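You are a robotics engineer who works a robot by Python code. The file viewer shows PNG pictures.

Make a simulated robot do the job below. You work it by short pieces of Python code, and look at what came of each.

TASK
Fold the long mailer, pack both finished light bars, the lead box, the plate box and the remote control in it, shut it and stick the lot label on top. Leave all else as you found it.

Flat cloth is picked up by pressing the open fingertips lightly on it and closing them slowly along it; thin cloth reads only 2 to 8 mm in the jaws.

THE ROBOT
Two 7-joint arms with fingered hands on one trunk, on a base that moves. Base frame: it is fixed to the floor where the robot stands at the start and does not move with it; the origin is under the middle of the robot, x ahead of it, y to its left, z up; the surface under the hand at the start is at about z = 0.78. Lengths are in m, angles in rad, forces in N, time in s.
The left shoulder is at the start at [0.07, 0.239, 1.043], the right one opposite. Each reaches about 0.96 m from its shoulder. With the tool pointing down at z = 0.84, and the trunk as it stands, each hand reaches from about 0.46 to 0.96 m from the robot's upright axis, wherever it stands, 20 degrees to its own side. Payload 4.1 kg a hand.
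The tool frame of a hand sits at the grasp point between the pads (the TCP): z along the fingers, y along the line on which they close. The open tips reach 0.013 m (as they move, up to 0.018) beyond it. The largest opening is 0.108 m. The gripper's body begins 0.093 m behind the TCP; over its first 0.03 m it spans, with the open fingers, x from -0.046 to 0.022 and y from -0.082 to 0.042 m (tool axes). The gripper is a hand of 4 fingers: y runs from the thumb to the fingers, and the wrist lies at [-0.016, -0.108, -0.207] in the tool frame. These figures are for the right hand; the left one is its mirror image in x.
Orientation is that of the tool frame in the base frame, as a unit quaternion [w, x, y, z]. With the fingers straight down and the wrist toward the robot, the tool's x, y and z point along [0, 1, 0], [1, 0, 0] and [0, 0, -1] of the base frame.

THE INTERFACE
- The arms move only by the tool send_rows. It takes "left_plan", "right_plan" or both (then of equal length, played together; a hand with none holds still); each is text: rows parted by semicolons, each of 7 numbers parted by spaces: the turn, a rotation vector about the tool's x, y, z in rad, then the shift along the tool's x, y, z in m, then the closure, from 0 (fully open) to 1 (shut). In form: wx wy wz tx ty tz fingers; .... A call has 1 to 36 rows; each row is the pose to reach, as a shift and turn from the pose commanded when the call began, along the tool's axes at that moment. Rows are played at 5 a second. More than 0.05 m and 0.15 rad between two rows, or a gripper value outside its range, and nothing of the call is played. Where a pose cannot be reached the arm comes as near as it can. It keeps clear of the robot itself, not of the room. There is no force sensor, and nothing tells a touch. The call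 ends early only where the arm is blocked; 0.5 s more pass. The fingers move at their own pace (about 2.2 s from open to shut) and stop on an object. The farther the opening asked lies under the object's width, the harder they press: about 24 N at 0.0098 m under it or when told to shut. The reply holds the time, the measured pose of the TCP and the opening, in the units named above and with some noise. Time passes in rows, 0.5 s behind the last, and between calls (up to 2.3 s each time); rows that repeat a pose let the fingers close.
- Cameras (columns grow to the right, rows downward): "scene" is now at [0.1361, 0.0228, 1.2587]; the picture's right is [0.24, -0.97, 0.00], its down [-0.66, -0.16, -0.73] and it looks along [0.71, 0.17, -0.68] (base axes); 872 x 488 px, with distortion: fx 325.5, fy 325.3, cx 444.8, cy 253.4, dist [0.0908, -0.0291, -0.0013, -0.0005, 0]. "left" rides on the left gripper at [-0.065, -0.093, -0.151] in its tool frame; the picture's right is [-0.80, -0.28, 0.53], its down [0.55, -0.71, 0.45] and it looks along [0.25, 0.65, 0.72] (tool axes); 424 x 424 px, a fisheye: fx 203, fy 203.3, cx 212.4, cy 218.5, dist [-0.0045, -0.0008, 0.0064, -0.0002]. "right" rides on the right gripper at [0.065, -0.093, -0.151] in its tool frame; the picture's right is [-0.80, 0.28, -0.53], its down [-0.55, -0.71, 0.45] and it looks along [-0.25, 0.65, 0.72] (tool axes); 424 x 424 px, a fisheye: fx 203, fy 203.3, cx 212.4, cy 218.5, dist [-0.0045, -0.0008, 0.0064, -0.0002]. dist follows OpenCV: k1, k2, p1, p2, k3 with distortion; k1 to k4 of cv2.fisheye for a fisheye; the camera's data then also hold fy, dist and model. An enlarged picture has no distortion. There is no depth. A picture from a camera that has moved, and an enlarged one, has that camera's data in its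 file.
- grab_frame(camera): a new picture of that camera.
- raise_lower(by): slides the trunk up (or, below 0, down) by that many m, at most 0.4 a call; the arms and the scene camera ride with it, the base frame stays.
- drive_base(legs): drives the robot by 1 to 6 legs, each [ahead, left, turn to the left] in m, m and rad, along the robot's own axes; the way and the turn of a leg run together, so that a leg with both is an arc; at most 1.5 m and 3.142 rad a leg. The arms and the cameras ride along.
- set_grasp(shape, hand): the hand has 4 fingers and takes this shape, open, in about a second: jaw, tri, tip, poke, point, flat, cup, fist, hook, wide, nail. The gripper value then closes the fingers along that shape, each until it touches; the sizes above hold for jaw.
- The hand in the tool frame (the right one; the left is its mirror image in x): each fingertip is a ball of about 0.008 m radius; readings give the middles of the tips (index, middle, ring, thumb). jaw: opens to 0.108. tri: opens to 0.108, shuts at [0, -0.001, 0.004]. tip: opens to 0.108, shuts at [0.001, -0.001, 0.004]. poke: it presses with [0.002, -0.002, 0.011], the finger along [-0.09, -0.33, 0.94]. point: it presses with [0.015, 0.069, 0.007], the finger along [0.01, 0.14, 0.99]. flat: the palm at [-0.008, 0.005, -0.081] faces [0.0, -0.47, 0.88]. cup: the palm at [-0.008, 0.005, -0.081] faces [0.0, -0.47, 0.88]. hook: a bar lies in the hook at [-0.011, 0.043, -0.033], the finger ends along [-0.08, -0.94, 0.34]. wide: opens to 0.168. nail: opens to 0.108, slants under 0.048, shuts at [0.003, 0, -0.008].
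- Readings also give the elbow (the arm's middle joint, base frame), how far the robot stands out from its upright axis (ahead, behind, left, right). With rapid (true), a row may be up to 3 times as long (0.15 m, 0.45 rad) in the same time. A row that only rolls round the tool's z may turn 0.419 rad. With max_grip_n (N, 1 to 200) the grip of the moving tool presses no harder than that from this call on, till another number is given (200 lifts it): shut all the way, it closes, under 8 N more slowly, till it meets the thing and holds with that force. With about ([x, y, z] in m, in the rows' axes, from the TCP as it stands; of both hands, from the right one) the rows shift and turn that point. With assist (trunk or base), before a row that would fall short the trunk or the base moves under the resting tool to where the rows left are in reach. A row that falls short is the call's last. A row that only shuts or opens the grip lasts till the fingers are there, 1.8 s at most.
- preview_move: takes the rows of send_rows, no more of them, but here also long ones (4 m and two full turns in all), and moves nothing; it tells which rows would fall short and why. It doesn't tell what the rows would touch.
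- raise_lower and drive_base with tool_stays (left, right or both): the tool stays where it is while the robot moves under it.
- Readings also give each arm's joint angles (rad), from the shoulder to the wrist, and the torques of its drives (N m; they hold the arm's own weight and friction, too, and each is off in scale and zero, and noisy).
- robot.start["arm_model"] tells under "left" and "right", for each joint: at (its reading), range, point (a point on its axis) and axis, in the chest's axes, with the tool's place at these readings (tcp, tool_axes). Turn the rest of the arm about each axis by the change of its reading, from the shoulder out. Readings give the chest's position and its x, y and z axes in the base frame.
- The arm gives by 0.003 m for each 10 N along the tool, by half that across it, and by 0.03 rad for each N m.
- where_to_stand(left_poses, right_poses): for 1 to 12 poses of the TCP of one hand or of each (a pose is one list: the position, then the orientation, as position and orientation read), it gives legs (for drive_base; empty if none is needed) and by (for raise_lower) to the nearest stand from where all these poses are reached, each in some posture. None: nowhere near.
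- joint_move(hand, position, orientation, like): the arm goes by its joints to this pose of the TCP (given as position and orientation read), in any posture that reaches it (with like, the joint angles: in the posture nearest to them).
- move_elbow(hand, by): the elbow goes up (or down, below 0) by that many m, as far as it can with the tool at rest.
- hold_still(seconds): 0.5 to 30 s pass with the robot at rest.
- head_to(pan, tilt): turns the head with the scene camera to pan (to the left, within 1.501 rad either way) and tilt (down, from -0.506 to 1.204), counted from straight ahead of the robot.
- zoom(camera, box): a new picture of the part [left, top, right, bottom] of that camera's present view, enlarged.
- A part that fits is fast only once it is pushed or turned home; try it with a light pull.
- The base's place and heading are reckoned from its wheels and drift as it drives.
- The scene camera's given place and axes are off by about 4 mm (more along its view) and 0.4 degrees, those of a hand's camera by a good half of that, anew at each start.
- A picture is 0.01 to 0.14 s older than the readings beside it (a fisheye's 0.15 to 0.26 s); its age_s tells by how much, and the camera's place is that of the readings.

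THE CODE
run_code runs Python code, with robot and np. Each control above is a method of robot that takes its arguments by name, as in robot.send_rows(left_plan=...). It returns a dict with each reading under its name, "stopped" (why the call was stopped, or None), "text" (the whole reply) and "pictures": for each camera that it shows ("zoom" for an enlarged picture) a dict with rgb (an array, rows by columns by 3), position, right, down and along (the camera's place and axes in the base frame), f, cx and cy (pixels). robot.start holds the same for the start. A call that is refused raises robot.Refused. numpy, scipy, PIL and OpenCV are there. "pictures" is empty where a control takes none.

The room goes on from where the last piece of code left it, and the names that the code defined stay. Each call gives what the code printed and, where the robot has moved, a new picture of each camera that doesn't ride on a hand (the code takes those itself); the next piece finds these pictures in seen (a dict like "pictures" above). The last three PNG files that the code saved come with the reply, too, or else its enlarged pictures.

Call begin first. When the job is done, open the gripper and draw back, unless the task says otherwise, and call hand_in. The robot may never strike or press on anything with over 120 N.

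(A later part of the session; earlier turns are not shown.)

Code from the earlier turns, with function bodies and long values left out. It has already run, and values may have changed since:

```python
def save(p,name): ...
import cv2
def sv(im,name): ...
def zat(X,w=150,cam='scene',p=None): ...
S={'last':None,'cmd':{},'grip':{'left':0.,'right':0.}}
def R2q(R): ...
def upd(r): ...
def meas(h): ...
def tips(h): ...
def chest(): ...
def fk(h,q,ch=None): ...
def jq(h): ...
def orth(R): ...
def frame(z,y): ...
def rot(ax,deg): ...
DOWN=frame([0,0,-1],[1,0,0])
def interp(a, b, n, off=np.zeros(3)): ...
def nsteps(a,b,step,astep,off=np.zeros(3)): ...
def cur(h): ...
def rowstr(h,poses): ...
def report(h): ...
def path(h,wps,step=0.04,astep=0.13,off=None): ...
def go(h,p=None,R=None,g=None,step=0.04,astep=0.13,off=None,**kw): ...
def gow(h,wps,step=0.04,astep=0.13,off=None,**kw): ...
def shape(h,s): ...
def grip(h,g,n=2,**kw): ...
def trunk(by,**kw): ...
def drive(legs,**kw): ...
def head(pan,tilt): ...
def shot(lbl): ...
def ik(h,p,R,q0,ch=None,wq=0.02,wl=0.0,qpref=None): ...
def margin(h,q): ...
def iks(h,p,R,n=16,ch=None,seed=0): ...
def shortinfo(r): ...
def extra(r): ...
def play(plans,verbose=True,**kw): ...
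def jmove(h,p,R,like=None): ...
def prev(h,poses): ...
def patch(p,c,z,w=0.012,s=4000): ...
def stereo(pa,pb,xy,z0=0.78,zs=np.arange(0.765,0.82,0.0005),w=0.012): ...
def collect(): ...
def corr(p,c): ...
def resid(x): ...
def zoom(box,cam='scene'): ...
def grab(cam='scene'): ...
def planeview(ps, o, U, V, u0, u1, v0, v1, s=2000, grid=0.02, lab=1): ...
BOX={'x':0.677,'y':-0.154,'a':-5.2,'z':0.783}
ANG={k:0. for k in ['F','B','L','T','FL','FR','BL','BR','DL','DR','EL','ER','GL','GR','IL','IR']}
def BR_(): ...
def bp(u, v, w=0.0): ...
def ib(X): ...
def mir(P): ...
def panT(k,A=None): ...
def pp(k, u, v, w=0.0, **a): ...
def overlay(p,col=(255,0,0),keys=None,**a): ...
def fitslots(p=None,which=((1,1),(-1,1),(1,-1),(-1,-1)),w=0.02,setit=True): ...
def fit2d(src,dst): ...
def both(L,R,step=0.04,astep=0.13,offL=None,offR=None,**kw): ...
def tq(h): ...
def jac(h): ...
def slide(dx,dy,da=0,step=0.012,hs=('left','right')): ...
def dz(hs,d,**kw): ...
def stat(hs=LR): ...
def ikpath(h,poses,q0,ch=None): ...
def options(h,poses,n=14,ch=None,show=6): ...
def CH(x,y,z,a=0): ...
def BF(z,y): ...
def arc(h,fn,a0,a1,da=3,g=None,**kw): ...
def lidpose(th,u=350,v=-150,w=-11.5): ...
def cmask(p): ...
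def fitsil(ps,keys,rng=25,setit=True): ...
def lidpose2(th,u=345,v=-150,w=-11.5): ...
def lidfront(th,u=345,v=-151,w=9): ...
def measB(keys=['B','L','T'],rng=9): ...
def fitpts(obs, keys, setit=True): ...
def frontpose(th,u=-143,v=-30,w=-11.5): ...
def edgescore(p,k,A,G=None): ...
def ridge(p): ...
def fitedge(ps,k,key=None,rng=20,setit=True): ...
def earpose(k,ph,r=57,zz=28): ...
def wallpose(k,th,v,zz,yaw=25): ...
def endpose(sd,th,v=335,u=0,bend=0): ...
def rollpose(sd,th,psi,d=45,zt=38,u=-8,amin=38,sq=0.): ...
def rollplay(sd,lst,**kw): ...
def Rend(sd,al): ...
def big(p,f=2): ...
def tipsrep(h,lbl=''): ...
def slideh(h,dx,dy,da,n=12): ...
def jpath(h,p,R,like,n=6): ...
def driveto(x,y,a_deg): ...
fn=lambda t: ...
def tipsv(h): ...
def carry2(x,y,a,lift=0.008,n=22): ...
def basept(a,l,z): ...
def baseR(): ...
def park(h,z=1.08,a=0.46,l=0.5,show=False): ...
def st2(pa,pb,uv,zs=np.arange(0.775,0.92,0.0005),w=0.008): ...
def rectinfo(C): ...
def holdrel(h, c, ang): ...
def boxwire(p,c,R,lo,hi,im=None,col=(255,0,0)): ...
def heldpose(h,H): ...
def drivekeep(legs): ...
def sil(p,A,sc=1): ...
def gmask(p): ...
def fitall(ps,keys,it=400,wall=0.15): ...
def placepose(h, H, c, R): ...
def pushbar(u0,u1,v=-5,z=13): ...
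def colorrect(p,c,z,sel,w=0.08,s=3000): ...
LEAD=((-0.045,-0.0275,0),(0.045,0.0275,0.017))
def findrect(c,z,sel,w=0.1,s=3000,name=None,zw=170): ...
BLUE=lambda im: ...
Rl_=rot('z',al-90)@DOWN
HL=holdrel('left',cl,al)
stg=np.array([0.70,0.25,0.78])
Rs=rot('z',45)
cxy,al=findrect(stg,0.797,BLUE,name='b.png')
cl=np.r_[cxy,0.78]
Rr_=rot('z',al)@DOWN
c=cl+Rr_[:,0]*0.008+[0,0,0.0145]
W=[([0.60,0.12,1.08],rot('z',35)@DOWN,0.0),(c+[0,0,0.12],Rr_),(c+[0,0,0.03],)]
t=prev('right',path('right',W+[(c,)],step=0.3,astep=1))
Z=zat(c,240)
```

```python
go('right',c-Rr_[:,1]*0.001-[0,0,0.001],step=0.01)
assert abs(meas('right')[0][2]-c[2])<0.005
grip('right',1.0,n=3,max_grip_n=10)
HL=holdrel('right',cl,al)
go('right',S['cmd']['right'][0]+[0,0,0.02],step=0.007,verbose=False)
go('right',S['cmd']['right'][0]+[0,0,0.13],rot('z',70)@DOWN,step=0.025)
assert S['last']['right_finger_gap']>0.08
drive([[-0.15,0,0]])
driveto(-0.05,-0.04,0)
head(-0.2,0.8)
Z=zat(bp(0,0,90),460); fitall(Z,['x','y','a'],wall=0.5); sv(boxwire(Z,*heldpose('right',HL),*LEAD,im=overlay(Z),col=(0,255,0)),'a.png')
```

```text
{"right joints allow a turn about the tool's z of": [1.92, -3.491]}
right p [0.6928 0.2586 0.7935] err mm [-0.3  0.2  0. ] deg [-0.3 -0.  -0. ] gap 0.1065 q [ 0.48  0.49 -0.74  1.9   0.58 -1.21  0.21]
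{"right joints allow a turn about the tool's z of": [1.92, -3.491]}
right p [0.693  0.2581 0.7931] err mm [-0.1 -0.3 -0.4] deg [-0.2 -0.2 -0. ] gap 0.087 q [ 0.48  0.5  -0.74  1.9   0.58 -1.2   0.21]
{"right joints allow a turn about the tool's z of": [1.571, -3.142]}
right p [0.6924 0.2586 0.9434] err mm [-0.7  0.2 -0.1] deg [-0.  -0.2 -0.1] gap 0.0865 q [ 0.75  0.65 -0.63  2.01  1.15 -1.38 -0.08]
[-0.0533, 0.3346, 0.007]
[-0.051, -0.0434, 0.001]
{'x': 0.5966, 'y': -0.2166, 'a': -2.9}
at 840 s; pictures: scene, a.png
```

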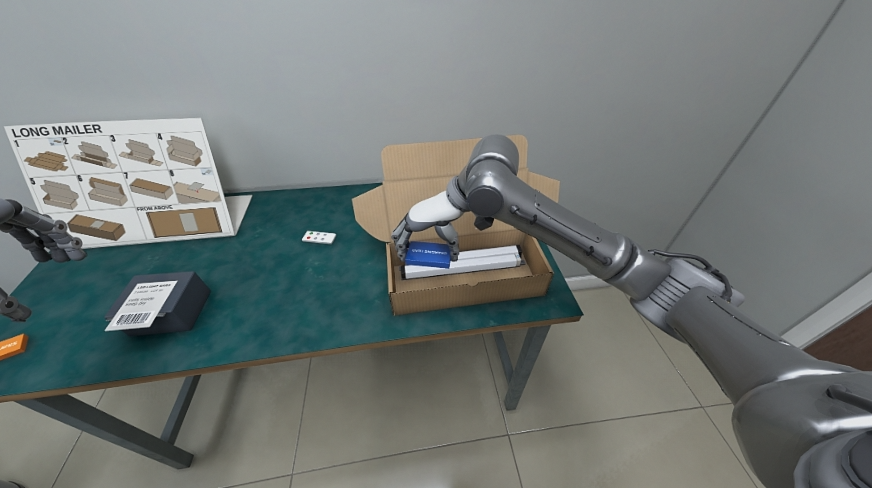

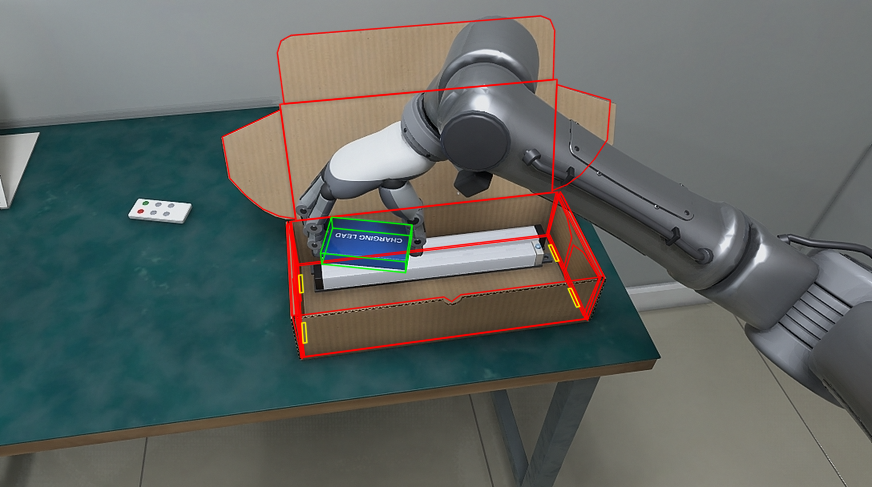

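```python
Ro=BR_()@rot('z',90)
go('right',*placepose('right',HL,bp(-15,87,110),Ro),step=0.025,verbose=False)
go('right',*placepose('right',HL,bp(-15,87,40),Ro),step=0.015,verbose=True)
sv(big(grab('right')),'a.png')
go('right',*placepose('right',HL,bp(-15,87,8),Ro),step=0.01,verbose=False)
go('right',*placepose('right',HL,bp(-15,87,0),Ro),step=0.004)
grip('right',0.07,n=3,verbose=False)
go('right',S['cmd']['right'][0]+[0,0,0.13],step=0.02,verbose=False)
gow('right',[(bp(-80,-60,200),rot('z',40)@DOWN),(basept(0.46,-0.46,1.14),DOWN)],verbose=False)
Z=zat(bp(0,0,60),330); save(Z,'b.png')
driveto(-0.03,0.42,0)
head(0.5,0.85)
ORANGE=lambda im:(im[...,0]>165)&(im[...,0]-im[...,2]>100)&(im[...,1]>85)
cxy,al=findrect([0.603,0.745],0.7935,ORANGE,name='c.png')
```

```text
{"right joints allow a turn about the tool's z of": [2.618, -2.618]}
right p [ 0.5793 -0.131   0.8372] err mm [ 1.3 -1.1  1.1] deg [ 0.   0.  -0.2] gap 0.0871 q [ 0.75  0.58 -0.7   1.66  1.32 -1.29 -0.65]
{"right joints allow a turn about the tool's z of": [2.793, -2.618]}
right p [ 0.5775 -0.1289  0.7968] err mm [-0.5  1.   0.7] deg [ 0.   0.  -0.2] gap 0.0848 q [ 0.72  0.55 -0.73  1.6   1.29 -1.24 -0.71]
[-0.0332, 0.4199, 0.006]
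centre [0.6033 0.741 ] size 84.4 x 39.8 angle -70.9
at 857 s; pictures: scene, a.png, b.png, c.png
```

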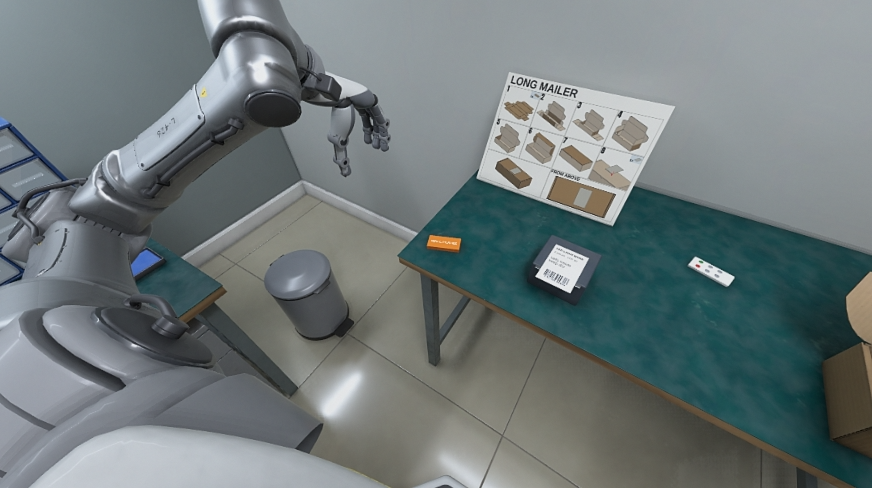

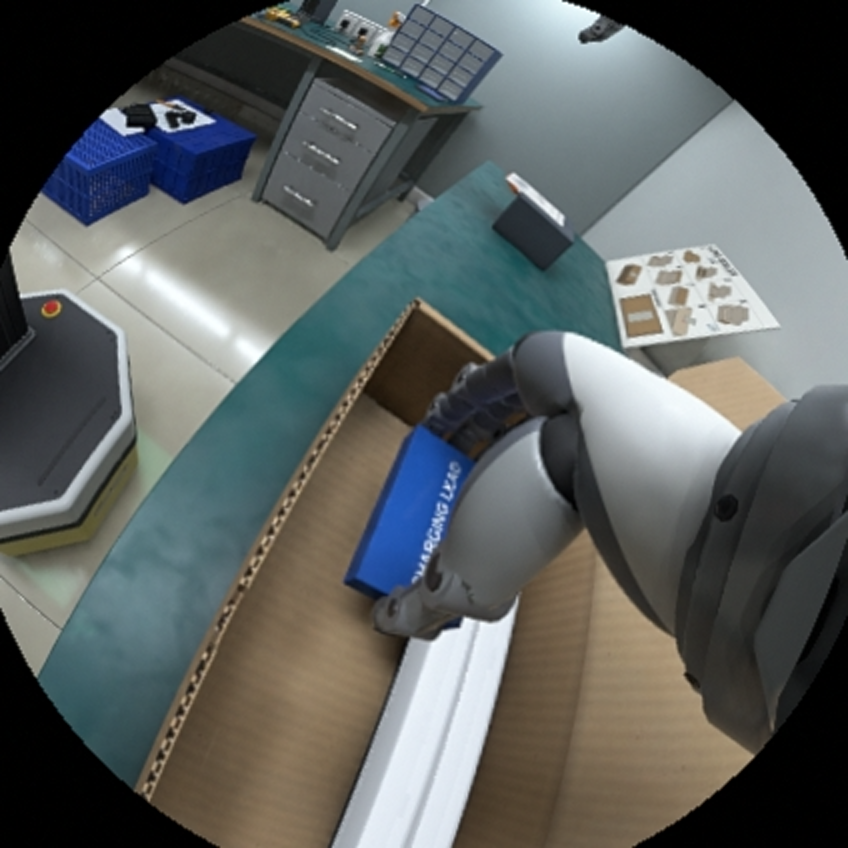

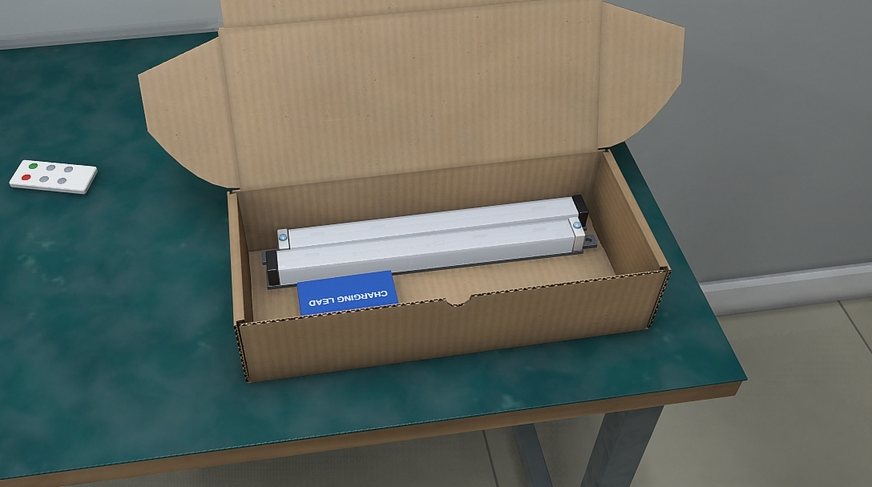

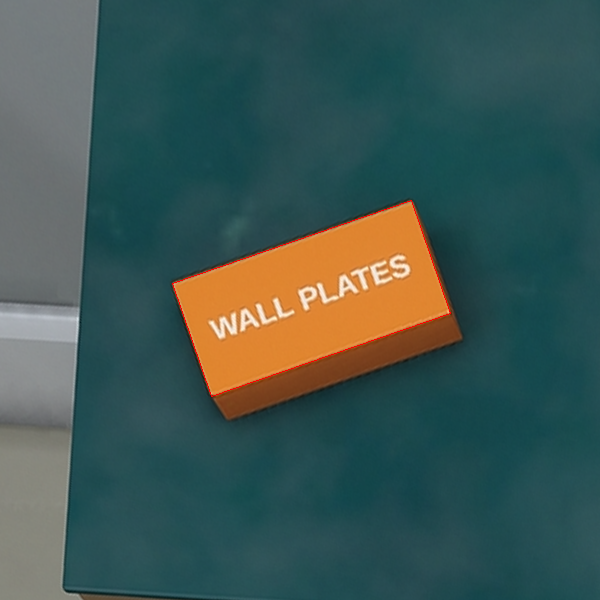

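```python
PLATE=((-0.0425,-0.02,0),(0.0425,0.02,0.0135))
cl=np.r_[cxy,0.78]; Rl_=rot('z',al)@DOWN; c=cl-Rl_[:,0]*0.005+[0,0,0.014]
W=[(c+[0,0,0.15],Rl_,0.0),(c+[0,0,0.028],)]
t=prev('left',path('left',W+[(c,)],step=0.3,astep=1)); print(t); assert 'every row' in t
gow('left',W,step=0.03)
upd(robot.hold_still(seconds=0.5)); print(S['last']['left_elbow'])
Z=zat(c,220); sv(boxwire(Z,cl,rot('z',al),*PLATE),'a.png'); print((tips('left')-cl)@rot('z',al))
```

```text
every row is in reach
left fingertips at the last pose, as now bent (base frame): [[0.606, 0.694, 0.79], [0.625, 0.699, 0.79], [0.641, 0.705, 0.794], [0.59, 0.785, 0.791]]
{"left joints allow a turn about the tool's z of": [2.443, -4.538]}
left p [0.6008 0.7401 0.8211] err mm [ 2.2  0.7 -0.9] deg [-0.   0.1  0.3] gap 0.1079 q [ 0.52  0.8  -0.38  1.58  1.4  -1.33 -0.82]
[0.2394, 0.9113, 1.0066]
[[ 0.06   -0.0107  0.0376]
 [ 0.0612  0.0082  0.0382]
 [ 0.062   0.0258  0.0403]
 [-0.061   0.0047  0.0396]]
at 861 s; pictures: scene, a.png
```

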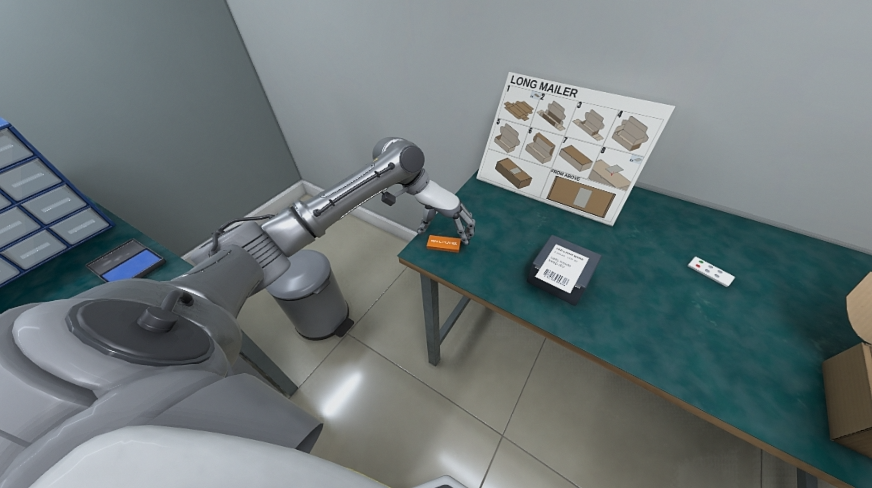

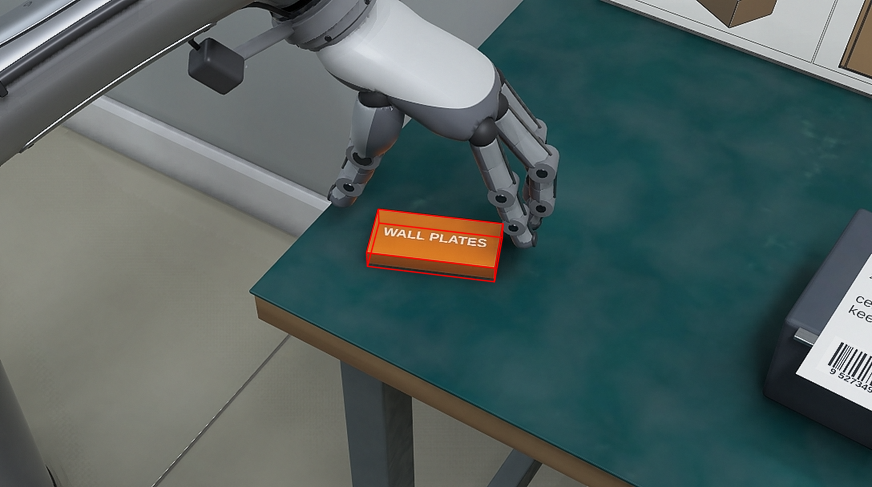

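```python
go('left',c+Rl_[:,0]*0.001+[0,0,0.0],step=0.008)
assert abs(meas('left')[0][2]-c[2])<0.005
grip('left',1.0,n=3,max_grip_n=10)
HP=holdrel('left',cl,al)
go('left',S['cmd']['left'][0]+[0,0,0.02],step=0.007,verbose=False)
go('left',basept(0.58,0.25,0.97),rot('z',-75)@DOWN,step=0.025)
assert S['last']['left_finger_gap']>0.075
Z=zat(meas('left')[0],220); sv(boxwire(Z,*heldpose('left',HP),*PLATE),'a.png')
driveto(-0.05,-0.38,0)
head(0.2,0.8)
Z=zat(bp(0,0,90),480); fitall(Z,['x','y','a'],wall=0.5); sv(boxwire(Z,*heldpose('left',HP),*PLATE,im=overlay(Z),col=(0,255,0)),'b.png')
```

```text
{"left joints allow a turn about the tool's z of": [2.443, -4.363]}
left p [0.602  0.7401 0.7949] err mm [2.5 0.4 0.9] deg [-0.   0.1  0.3] gap 0.1079 q [ 0.51  0.78 -0.4   1.53  1.39 -1.3  -0.86]
{"left joints allow a turn about the tool's z of": [2.443, -4.363]}
left p [0.6022 0.7384 0.796 ] err mm [ 2.7 -1.3  2. ] deg [0.1 0.  0.2] gap 0.0973 q [ 0.51  0.78 -0.4   1.54  1.38 -1.3  -0.86]
{"left joints allow a turn about the tool's z of": [2.967, -1.745]}
left p [0.5476 0.6732 0.9681] err mm [ 2.3 -0.1 -1.9] deg [ 0.  -0.1  0.1] gap 0.0928 q [ 0.59  0.9  -0.3   1.99  1.5  -1.5  -0.46]
[-0.042, -0.3659, 0.01]
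{'x': 0.5917, 'y': -0.2096, 'a': -3.7}
at 875 s; pictures: scene, a.png, b.png
```

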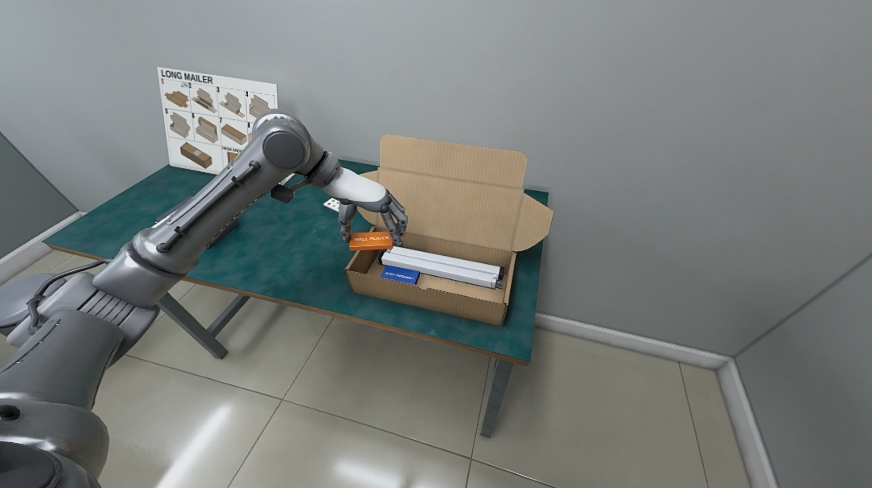

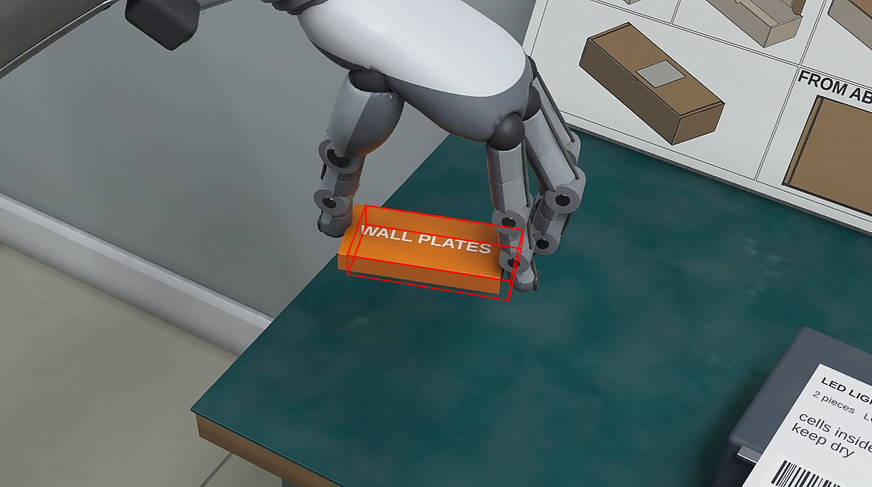

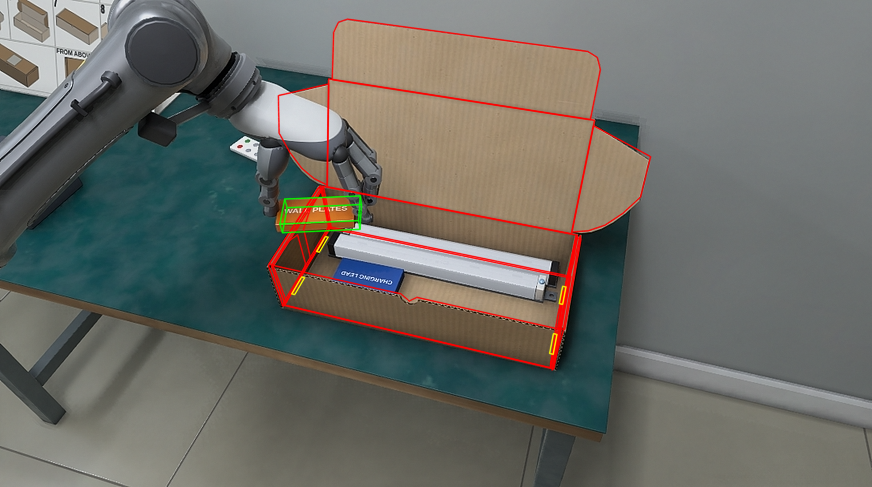

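```python
print(S['last']['left_fingertips'])
Rt=BR_()@rot('z',-90)@DOWN
go('left',bp(-22,-30,130),Rt,step=0.025,verbose=False)
go('left',bp(-22,-30,45),step=0.015)
sv(big(grab('left')),'a.png'); print(ib(tips('left')))
go('left',bp(-22,-30,22),step=0.008,verbose=False)
go('left',bp(-22,-30,14.5),step=0.003); print(ib(tips('left')))
grip('left',0.0,n=3,verbose=False)
go('left',S['cmd']['left'][0]+[0,0,0.13],step=0.02,verbose=False)
gow('left',[(bp(-90,80,200),rot('z',-50)@DOWN),(basept(0.46,0.46,1.12),DOWN)],verbose=False)
Z=zat(bp(0,0,60),300); save(Z,'b.png')
```

```text
[[-0.008, 0.048, 0.0066], [0.0102, 0.0403, 0.0051], [0.0281, 0.044, 0.0008], [0.0074, -0.0563, 0.0033]]
{"left joints allow a turn about the tool's z of": [2.618, -2.793]}
left p [ 0.5685 -0.2373  0.8278] err mm [ 0.7  0.8 -0.2] deg [ 0.   0.2 -0.2] gap 0.0934 q [ 0.7   0.58 -0.61  1.64  1.38 -1.41 -0.84]
[[-29.451  -78.5377  38.4384]
 [-11.3127 -69.504   39.6647]
 [  6.5906 -73.2692  43.8936]
 [-13.751   27.1058  41.4628]]
{"left joints allow a turn about the tool's z of": [2.618, -2.967]}
left p [ 0.5686 -0.2384  0.7975] err mm [ 0.8 -0.3  0. ] deg [ 0.   0.1 -0.2] gap 0.0934 q [ 0.68  0.56 -0.63  1.6   1.36 -1.37 -0.89]
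[[-29.2677 -79.6286   8.1192]
 [-11.8343 -71.7924  10.3838]
 [  6.763  -74.3604  13.6468]
 [-13.5738  26.0147  11.1814]]
at 892 s; pictures: scene, a.png, b.png
```

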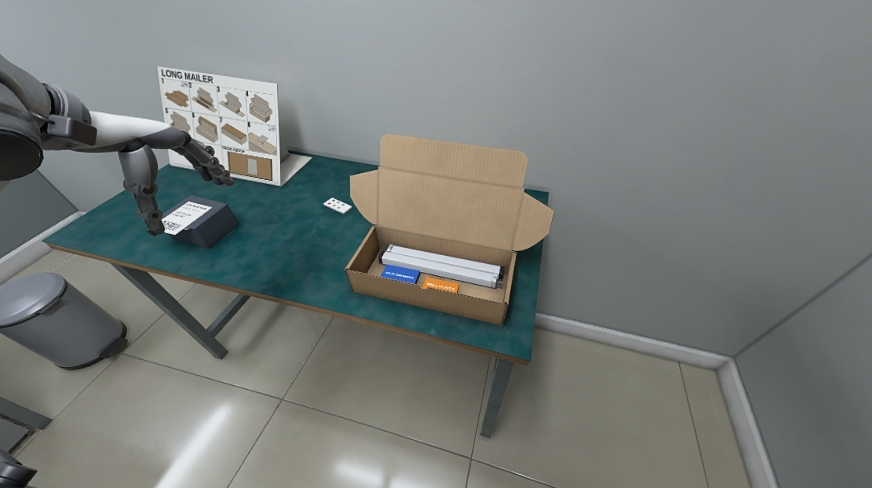

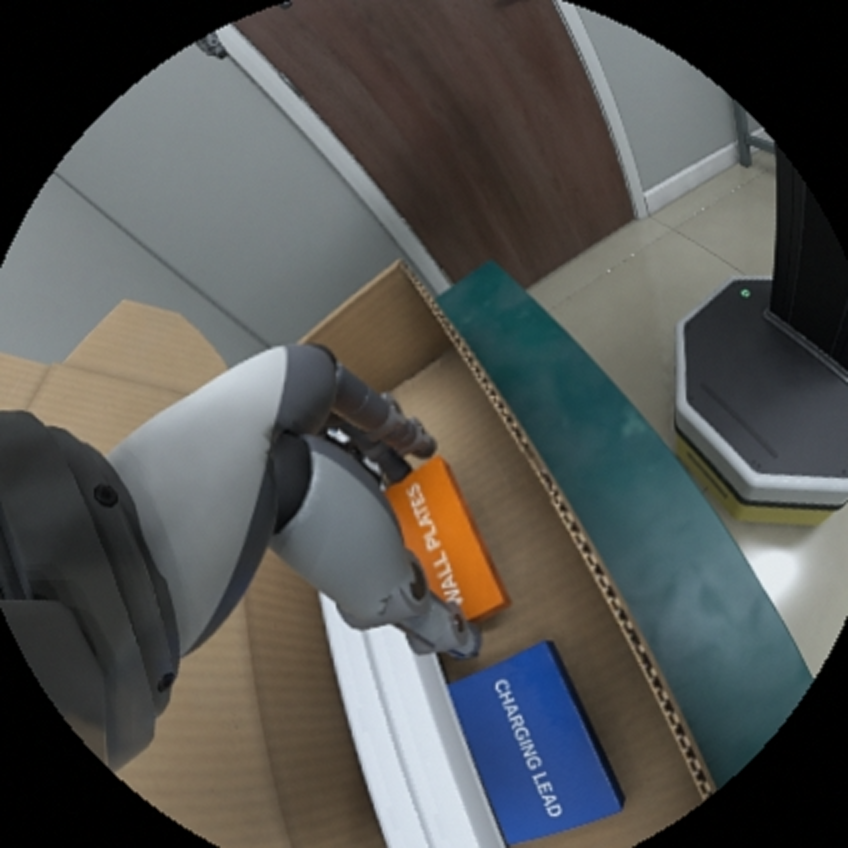

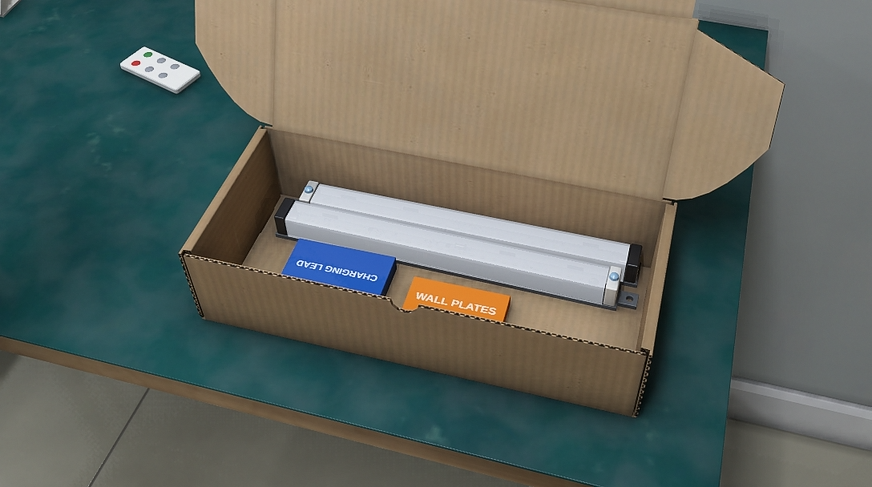

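```python
p=grab('scene'); save(p,'a.png')
print(S['last'].keys())
print(S['last']['text'][:2500])
print(ANG,BOX)
```

```text
dict_keys(['stopped', 'text', 'time_s', 'left_position', 'left_orientation', 'left_finger_gap', 'left_shape', 'left_fingertips', 'left_joint angles', 'left_joint torques', 'left_elbow', 'right_position', 'right_orientation', 'right_finger_gap', 'right_shape', 'right_fingertips', 'right_joint angles', 'right_joint torques', 'right_elbow', "left joints allow a turn about the tool's z of", 'trunk travel left (down, up)', 'robot x, y, heading', 'stands out', 'chest position', 'chest axes', 'head pan, tilt', 'pictures'])
time_s: 891.8
left_position: [0.4112, 0.1001, 1.1161]
left_orientation: [-0.001, 0.708, 0.707, -0.002]
left_finger_gap: 0.1036
left_shape: jaw
left_fingertips: [[-0.0097, 0.0624, 0.0044], [0.0084, 0.0613, 0.0052], [0.0272, 0.0621, 0.001], [0.0062, -0.0605, 0.0021]]
left_joint angles: [0.084, 1.222, 0.463, 2.402, 1.272, -1.702, 0.646]
left_joint torques: [8.37, 12.97, 9.38, 0.25, -0.84, 0.63, 0.01]
left_elbow: [0.0649, 0.2377, 1.1052]
right_position: [0.4223, -0.8169, 1.1402]
right_orientation: [0.002, 0.702, 0.712, 0.0]
right_finger_gap: 0.1003
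right_shape: jaw
right_fingertips: [[0.0084, 0.0576, 0.004], [-0.01, 0.0579, 0.0037], [-0.0271, 0.0587, 0.0003], [-0.0069, -0.0575, 0.0031]]
right_joint angles: [0.075, 1.306, 0.497, 2.402, 1.337, -1.677, 0.7]
right_joint torques: [9.21, 14.45, 7.59, 0.08, -1.17, 0.97, 0.05]
right_elbow: [0.0817, -0.9776, 1.135]
left joints allow a turn about the tool's z of: [3.84, -2.094]
trunk travel left (down, up): [-0.728, 0.212]
robot x, y, heading: [-0.042, -0.3659, 0.01]
stands out: [0.543, 0.289, 0.685, 0.692]
chest position: [-0.0407, -0.3661, 1.22]
chest axes: [[0.9999, 0.0158, -0.002], [-0.0158, 0.9999, 0.0], [0.002, 0.0001, 1.0]]
head pan, tilt: [0.201, 0.801]
{'F': 89.5, 'B': 88.46585204293233, 'L': -20.64744738920177, 'T': -1.8, 'FL': 87.5, 'FR': 92.5, 'BL': 90.5, 'BR': 91.0, 'DL': 0.0, 'DR': 0.0, 'EL': 89, 'ER': 88.5, 'GL': 90.5, 'GR': 90, 'IL': 90.5, 'IR': 90} {'x': 0.5916762786080321, 'y': -0.2095671907567373, 'a': -3.6882479560814683, 'z': 0.783}
at 892 s; pictures: a.png
```

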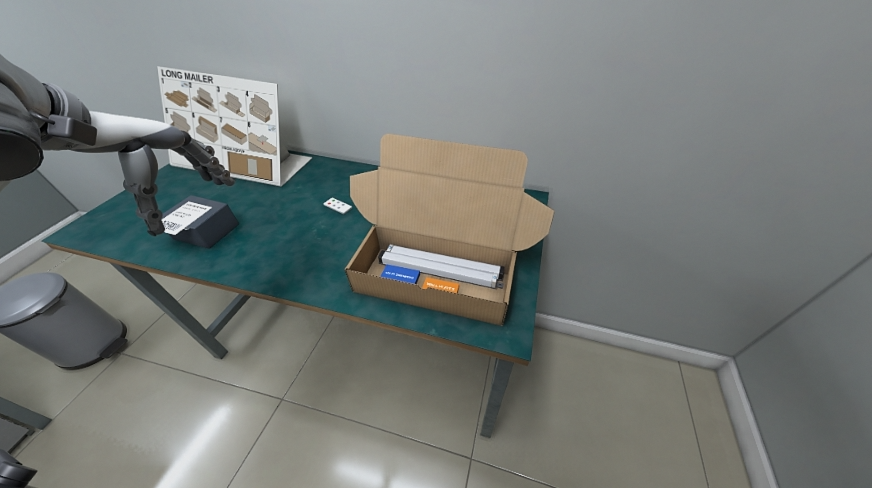

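```python
Z=zat([0.827,0.15,0.79],120); save(Z,'a.png')
Z2=zat(bp(0,0,60),330); save(Z2,'b.png')
```

```text
at 892 s; pictures: a.png, b.png
```

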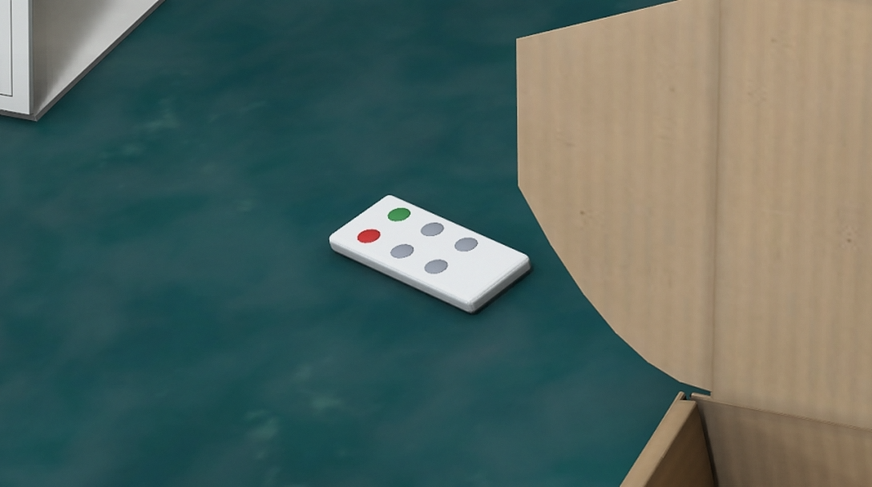

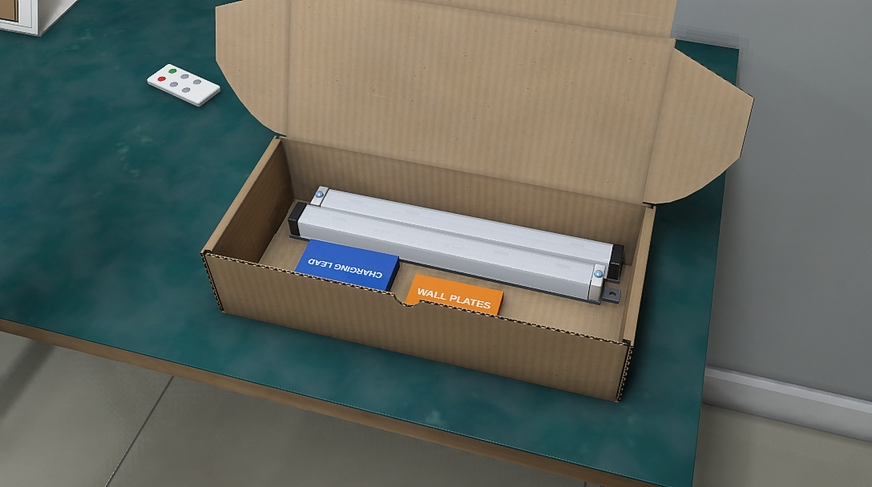

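```python
driveto(0.09,-0.14,0)
head(0.25,0.75)
Z=zat(bp(0,0,90),460); fitall(Z,['x','y','a'],wall=0.5)
WHITE=lambda im:(im.min(2)>140)&(im.max(2)-im.min(2)<45)
c,a=findrect([0.827,0.15],0.7895,WHITE,w=0.07,name='a.png',zw=130)
p=grab(); save(p,'b.png')
print(meas('left')[0],meas('right')[0])
```

```text
[0.0912, -0.1437, -0.004]
{'x': 0.5903, 'y': -0.2114, 'a': -3.6}
centre [0.8222 0.1503] size 84.8 x 40.3 angle 69.8
[0.5554 0.3127 1.1171] [ 0.5473 -0.6038  1.1407]
at 896 s; pictures: scene, a.png, b.png
```

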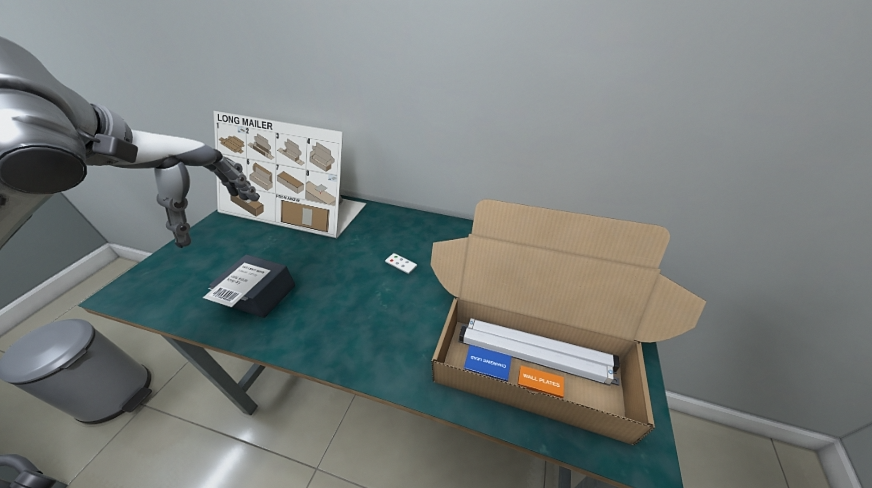

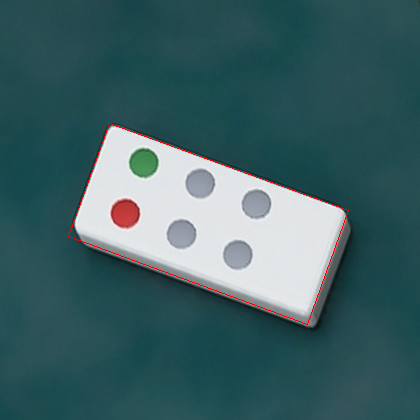

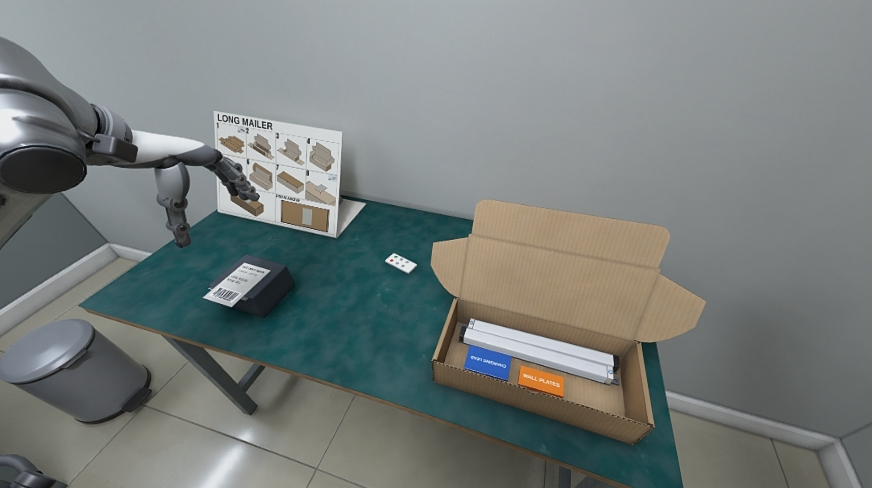

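```python
RC=np.array([0.8235,0.1503,0.785]); RA=-20.2
Rr=rot('z',RA)@DOWN
pl=path('left',[([0.66,0.24,1.10],Rr,0.42),([RC[0],RC[1]+0.02,1.0],Rr,0.42),([RC[0],RC[1],0.83],Rr,0.42)])
print(prev('left',pl+[(np.array([RC[0],RC[1],0.793]),Rr,0.42)]))
qs,w=ikpath('left',[(p,R) for p,R,g in pl],jq('left'),None); print(np.round(qs[-1],2),w,[round(margin('left',q).min(),2) for q in qs])
P,RR,pts=fk('left',qs[-1]); print(np.round(pts,3))
```

```text
every row is in reach
left fingertips at the last pose, as now bent (base frame): [[0.879, 0.12, 0.789], [0.885, 0.137, 0.788], [0.891, 0.154, 0.792], [0.769, 0.178, 0.79]]
[ 0.6   0.68 -0.5   1.53  0.75 -1.11  0.21] (np.float64(1.0632342485714444e-06), np.float64(4.250611576464116e-06)) [np.float64(0.17), np.float64(0.22), np.float64(0.27), np.float64(0.34), np.float64(0.4), np.float64(0.47), np.float64(0.5), np.float64(0.53), np.float64(0.57), np.float64(0.61), np.float64(0.67), np.float64(0.72), np.float64(0.78), np.float64(0.83), np.float64(0.89)]
[[0.162 0.019 1.219]
 [0.174 0.091 1.223]
 [0.235 0.158 1.152]
 [0.402 0.296 0.991]
 [0.506 0.261 0.99 ]
 [0.728 0.203 1.037]
 [0.759 0.191 0.993]]
at 896 s; pictures: scene
```

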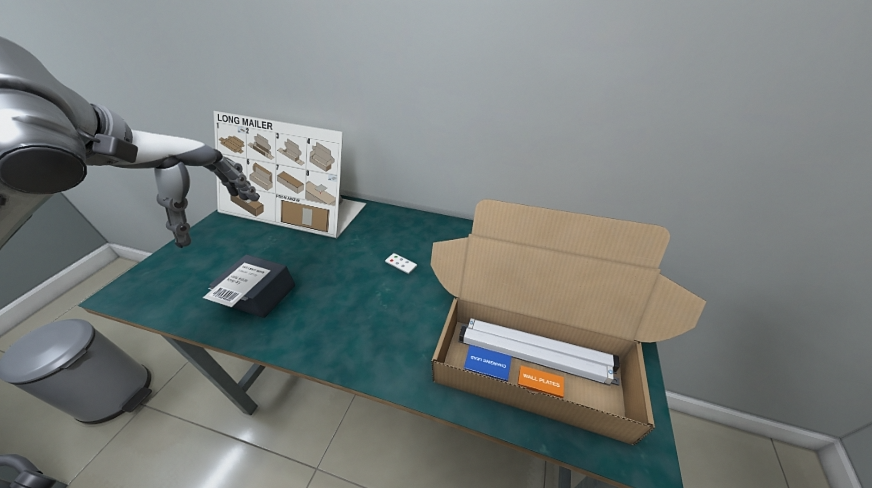

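```python
play({'left':pl})
print(tips('left'))
Z=zat([RC[0],RC[1],0.81],130); save(Z,'a.png')
q=grab('left'); sv(cv2.resize(q['rgb'],(848,848)),'b.png')
```

```text
{"left joints allow a turn about the tool's z of": [1.396, -2.443]}
left p [0.823  0.1522 0.8265] err mm [-0.5  1.9 -3.5] deg [-0.2  0.1  0.2] gap 0.063 q [ 0.6   0.7  -0.53  1.55  0.75 -1.09  0.25]
[[0.8564 0.1302 0.8211]
 [0.8624 0.1479 0.8211]
 [0.8693 0.164  0.8259]
 [0.7885 0.1691 0.8238]]
at 900 s; pictures: scene, a.png, b.png
```

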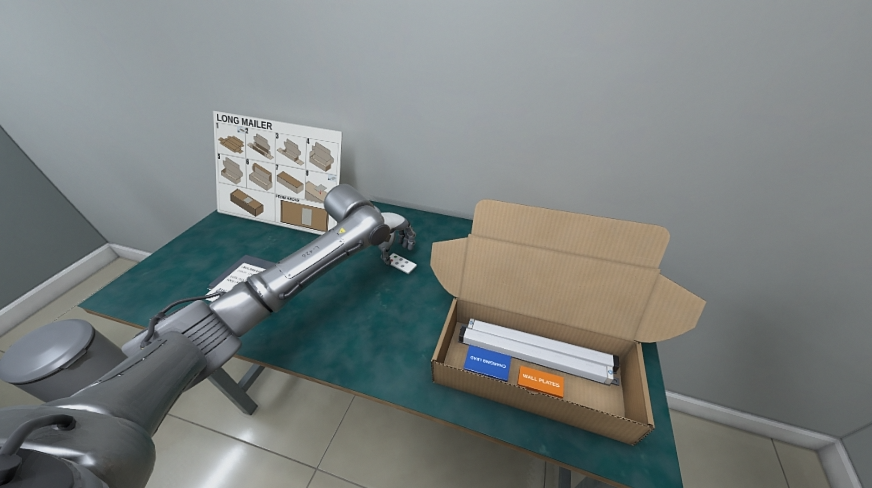

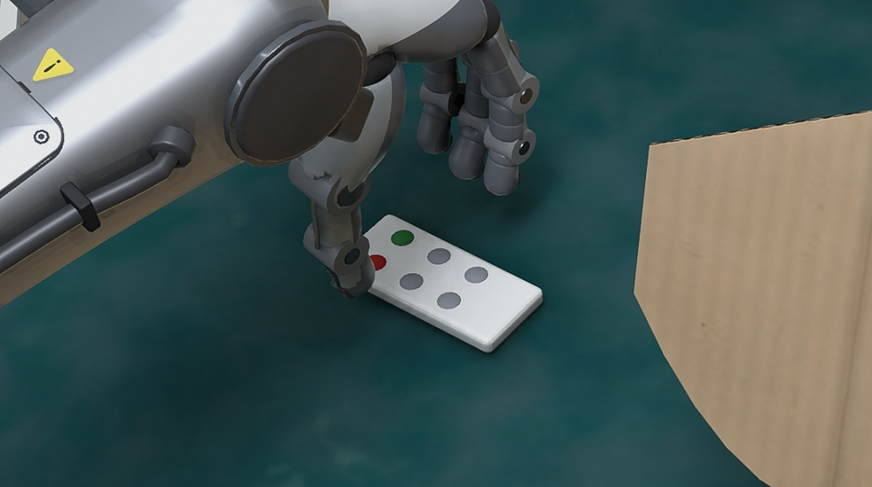

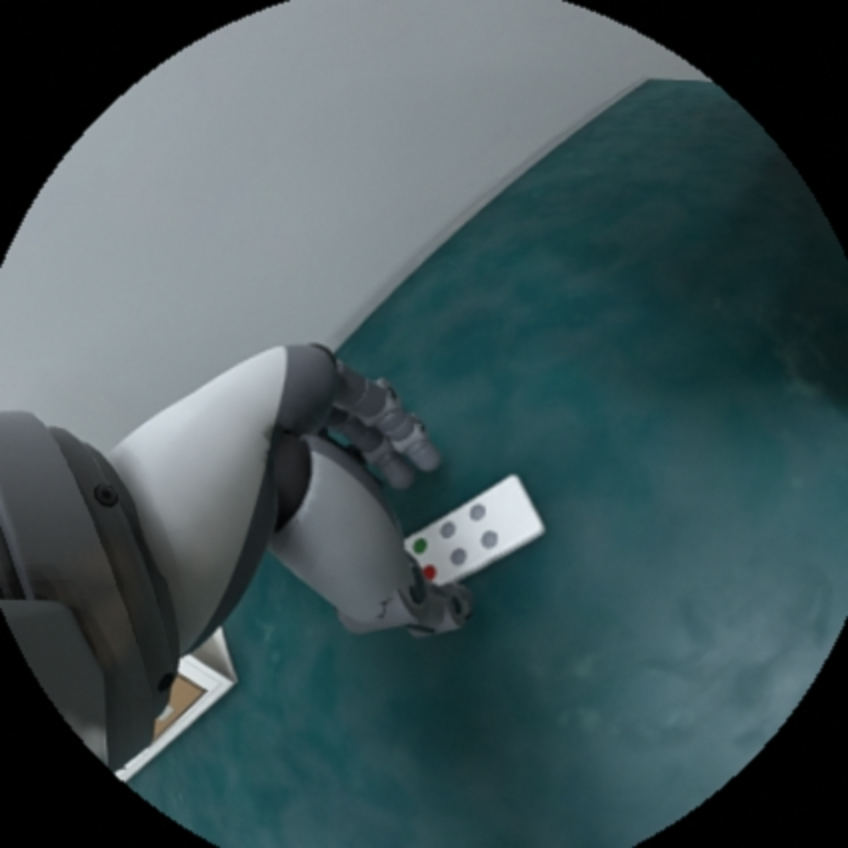

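```python
Rr2=rot('z',RA)@rot('y',-2.5)@DOWN
print(Rr2[:,1])
go('left',[RC[0],RC[1]-0.003,0.802],Rr2,0.48,step=0.01)
print(tips('left'))
t=tips('left'); dzz=0.7885-min(t[:,2]); print(dzz)
p0=S['cmd']['left'][0]+[0,0,dzz]
go('left',p0,Rr2,0.48,step=0.004)
print(tips('left'))
Z=zat([RC[0],RC[1],0.80],110); save(Z,'a.png')
```

```text
[ 0.9376 -0.345   0.0436]
{"left joints allow a turn about the tool's z of": [1.396, -2.443]}
left p [0.8242 0.1481 0.8003] err mm [ 0.7  0.8 -1.7] deg [ 0.1  0.  -0. ] gap 0.0555 q [ 0.56  0.68 -0.54  1.52  0.71 -1.    0.23]
[[0.8538 0.1287 0.7974]
 [0.8612 0.1446 0.7987]
 [0.8678 0.1607 0.8014]
 [0.7924 0.1633 0.7963]]
-0.0078036600462780825
{"left joints allow a turn about the tool's z of": [1.396, -2.443]}
left p [0.8243 0.1475 0.794 ] err mm [ 0.8  0.2 -0.2] deg [ 0.2 -0.1 -0.2] gap 0.0556 q [ 0.56  0.67 -0.54  1.51  0.71 -0.99  0.22]
[[0.8538 0.128  0.7911]
 [0.8613 0.1439 0.7924]
 [0.868  0.16   0.7952]
 [0.7914 0.1625 0.7896]]
at 902 s; pictures: scene, a.png
```

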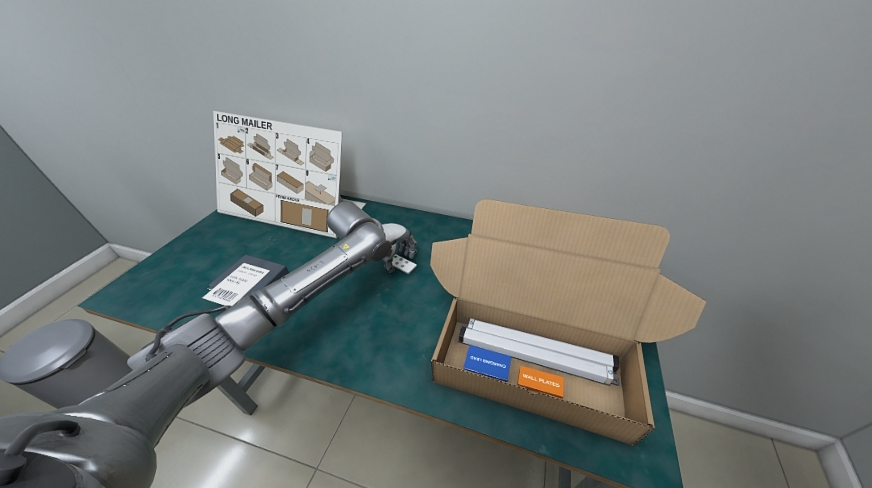

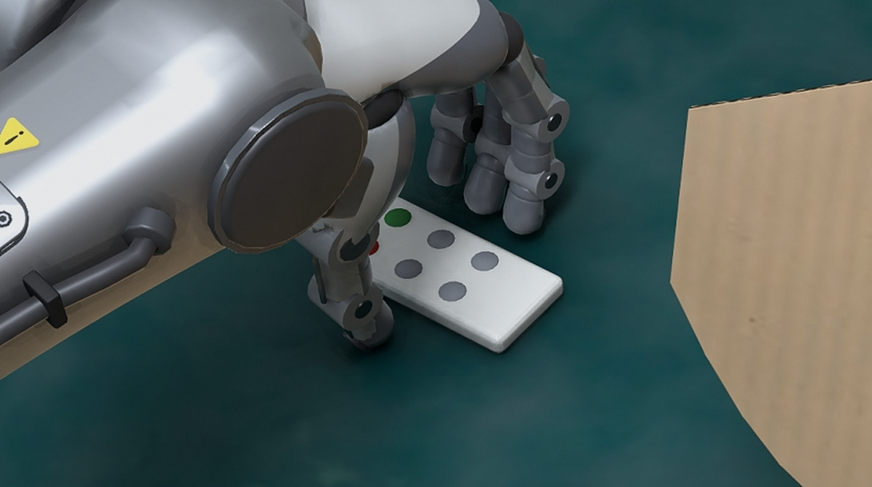

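```python
Rr2=rot('z',RA)@rot('y',-1.2)@rot('x',-2)@DOWN
print(Rr2[:,0])
go('left',p0+[0,0.001,-0.0025],Rr2,0.48,step=0.002)
print(tips('left'),tq('left'))
```

```text
[ 0.3458  0.9377 -0.0349]
{"left joints allow a turn about the tool's z of": [1.222, -2.443]}
left p [0.8252 0.1482 0.7947] err mm [ 1.7 -0.1  3. ] deg [0.1 0.  0. ] gap 0.0557 q [ 0.57  0.67 -0.54  1.48  0.76 -1.    0.2 ]
[[0.8547 0.1287 0.7913]
 [0.8621 0.1446 0.7919]
 [0.8688 0.1608 0.794 ]
 [0.7921 0.163  0.7911]] [17.92  8.47  7.91  4.5  -0.71  0.48  0.1 ]
at 902 s; pictures: scene
```

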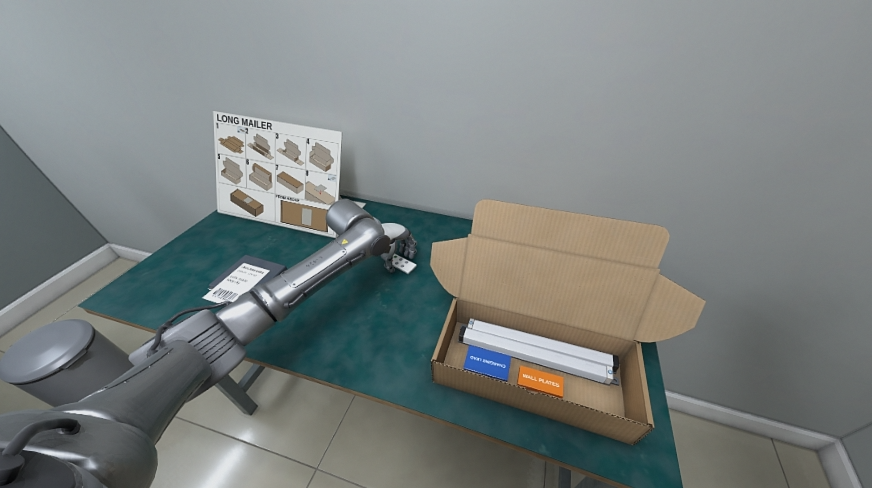

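```python
p1=S['cmd']['left'][0]+[0,0,0.0012]
go('left',p1,None,0.48,verbose=False)
grip('left',0.8,n=5,max_grip_n=8)
print(tips('left'))
Z=zat([RC[0],RC[1],0.80],110); save(Z,'a.png')
go('left',p1+[0,0,0.03],step=0.006)
Z=zat([RC[0],RC[1],0.81],110); save(Z,'b.png')
```

```text
{"left joints allow a turn about the tool's z of": [1.222, -2.443]}
left p [0.8243 0.1472 0.7927] err mm [ 0.8 -1.1 -0.2] deg [ 0.1 -0.4  0. ] gap 0.0324 q [ 0.56  0.68 -0.54  1.49  0.76 -1.    0.21]
[[0.8425 0.1311 0.79  ]
 [0.8485 0.1475 0.7891]
 [0.8535 0.1653 0.7924]
 [0.8    0.1572 0.7888]]
{"left joints allow a turn about the tool's z of": [1.396, -2.443]}
left p [0.8234 0.1478 0.8221] err mm [-0.1 -0.5 -0.8] deg [ 0.  -0.3  0. ] gap 0.0333 q [ 0.58  0.7  -0.52  1.54  0.78 -1.05  0.23]
at 907 s; pictures: scene, a.png, b.png
```

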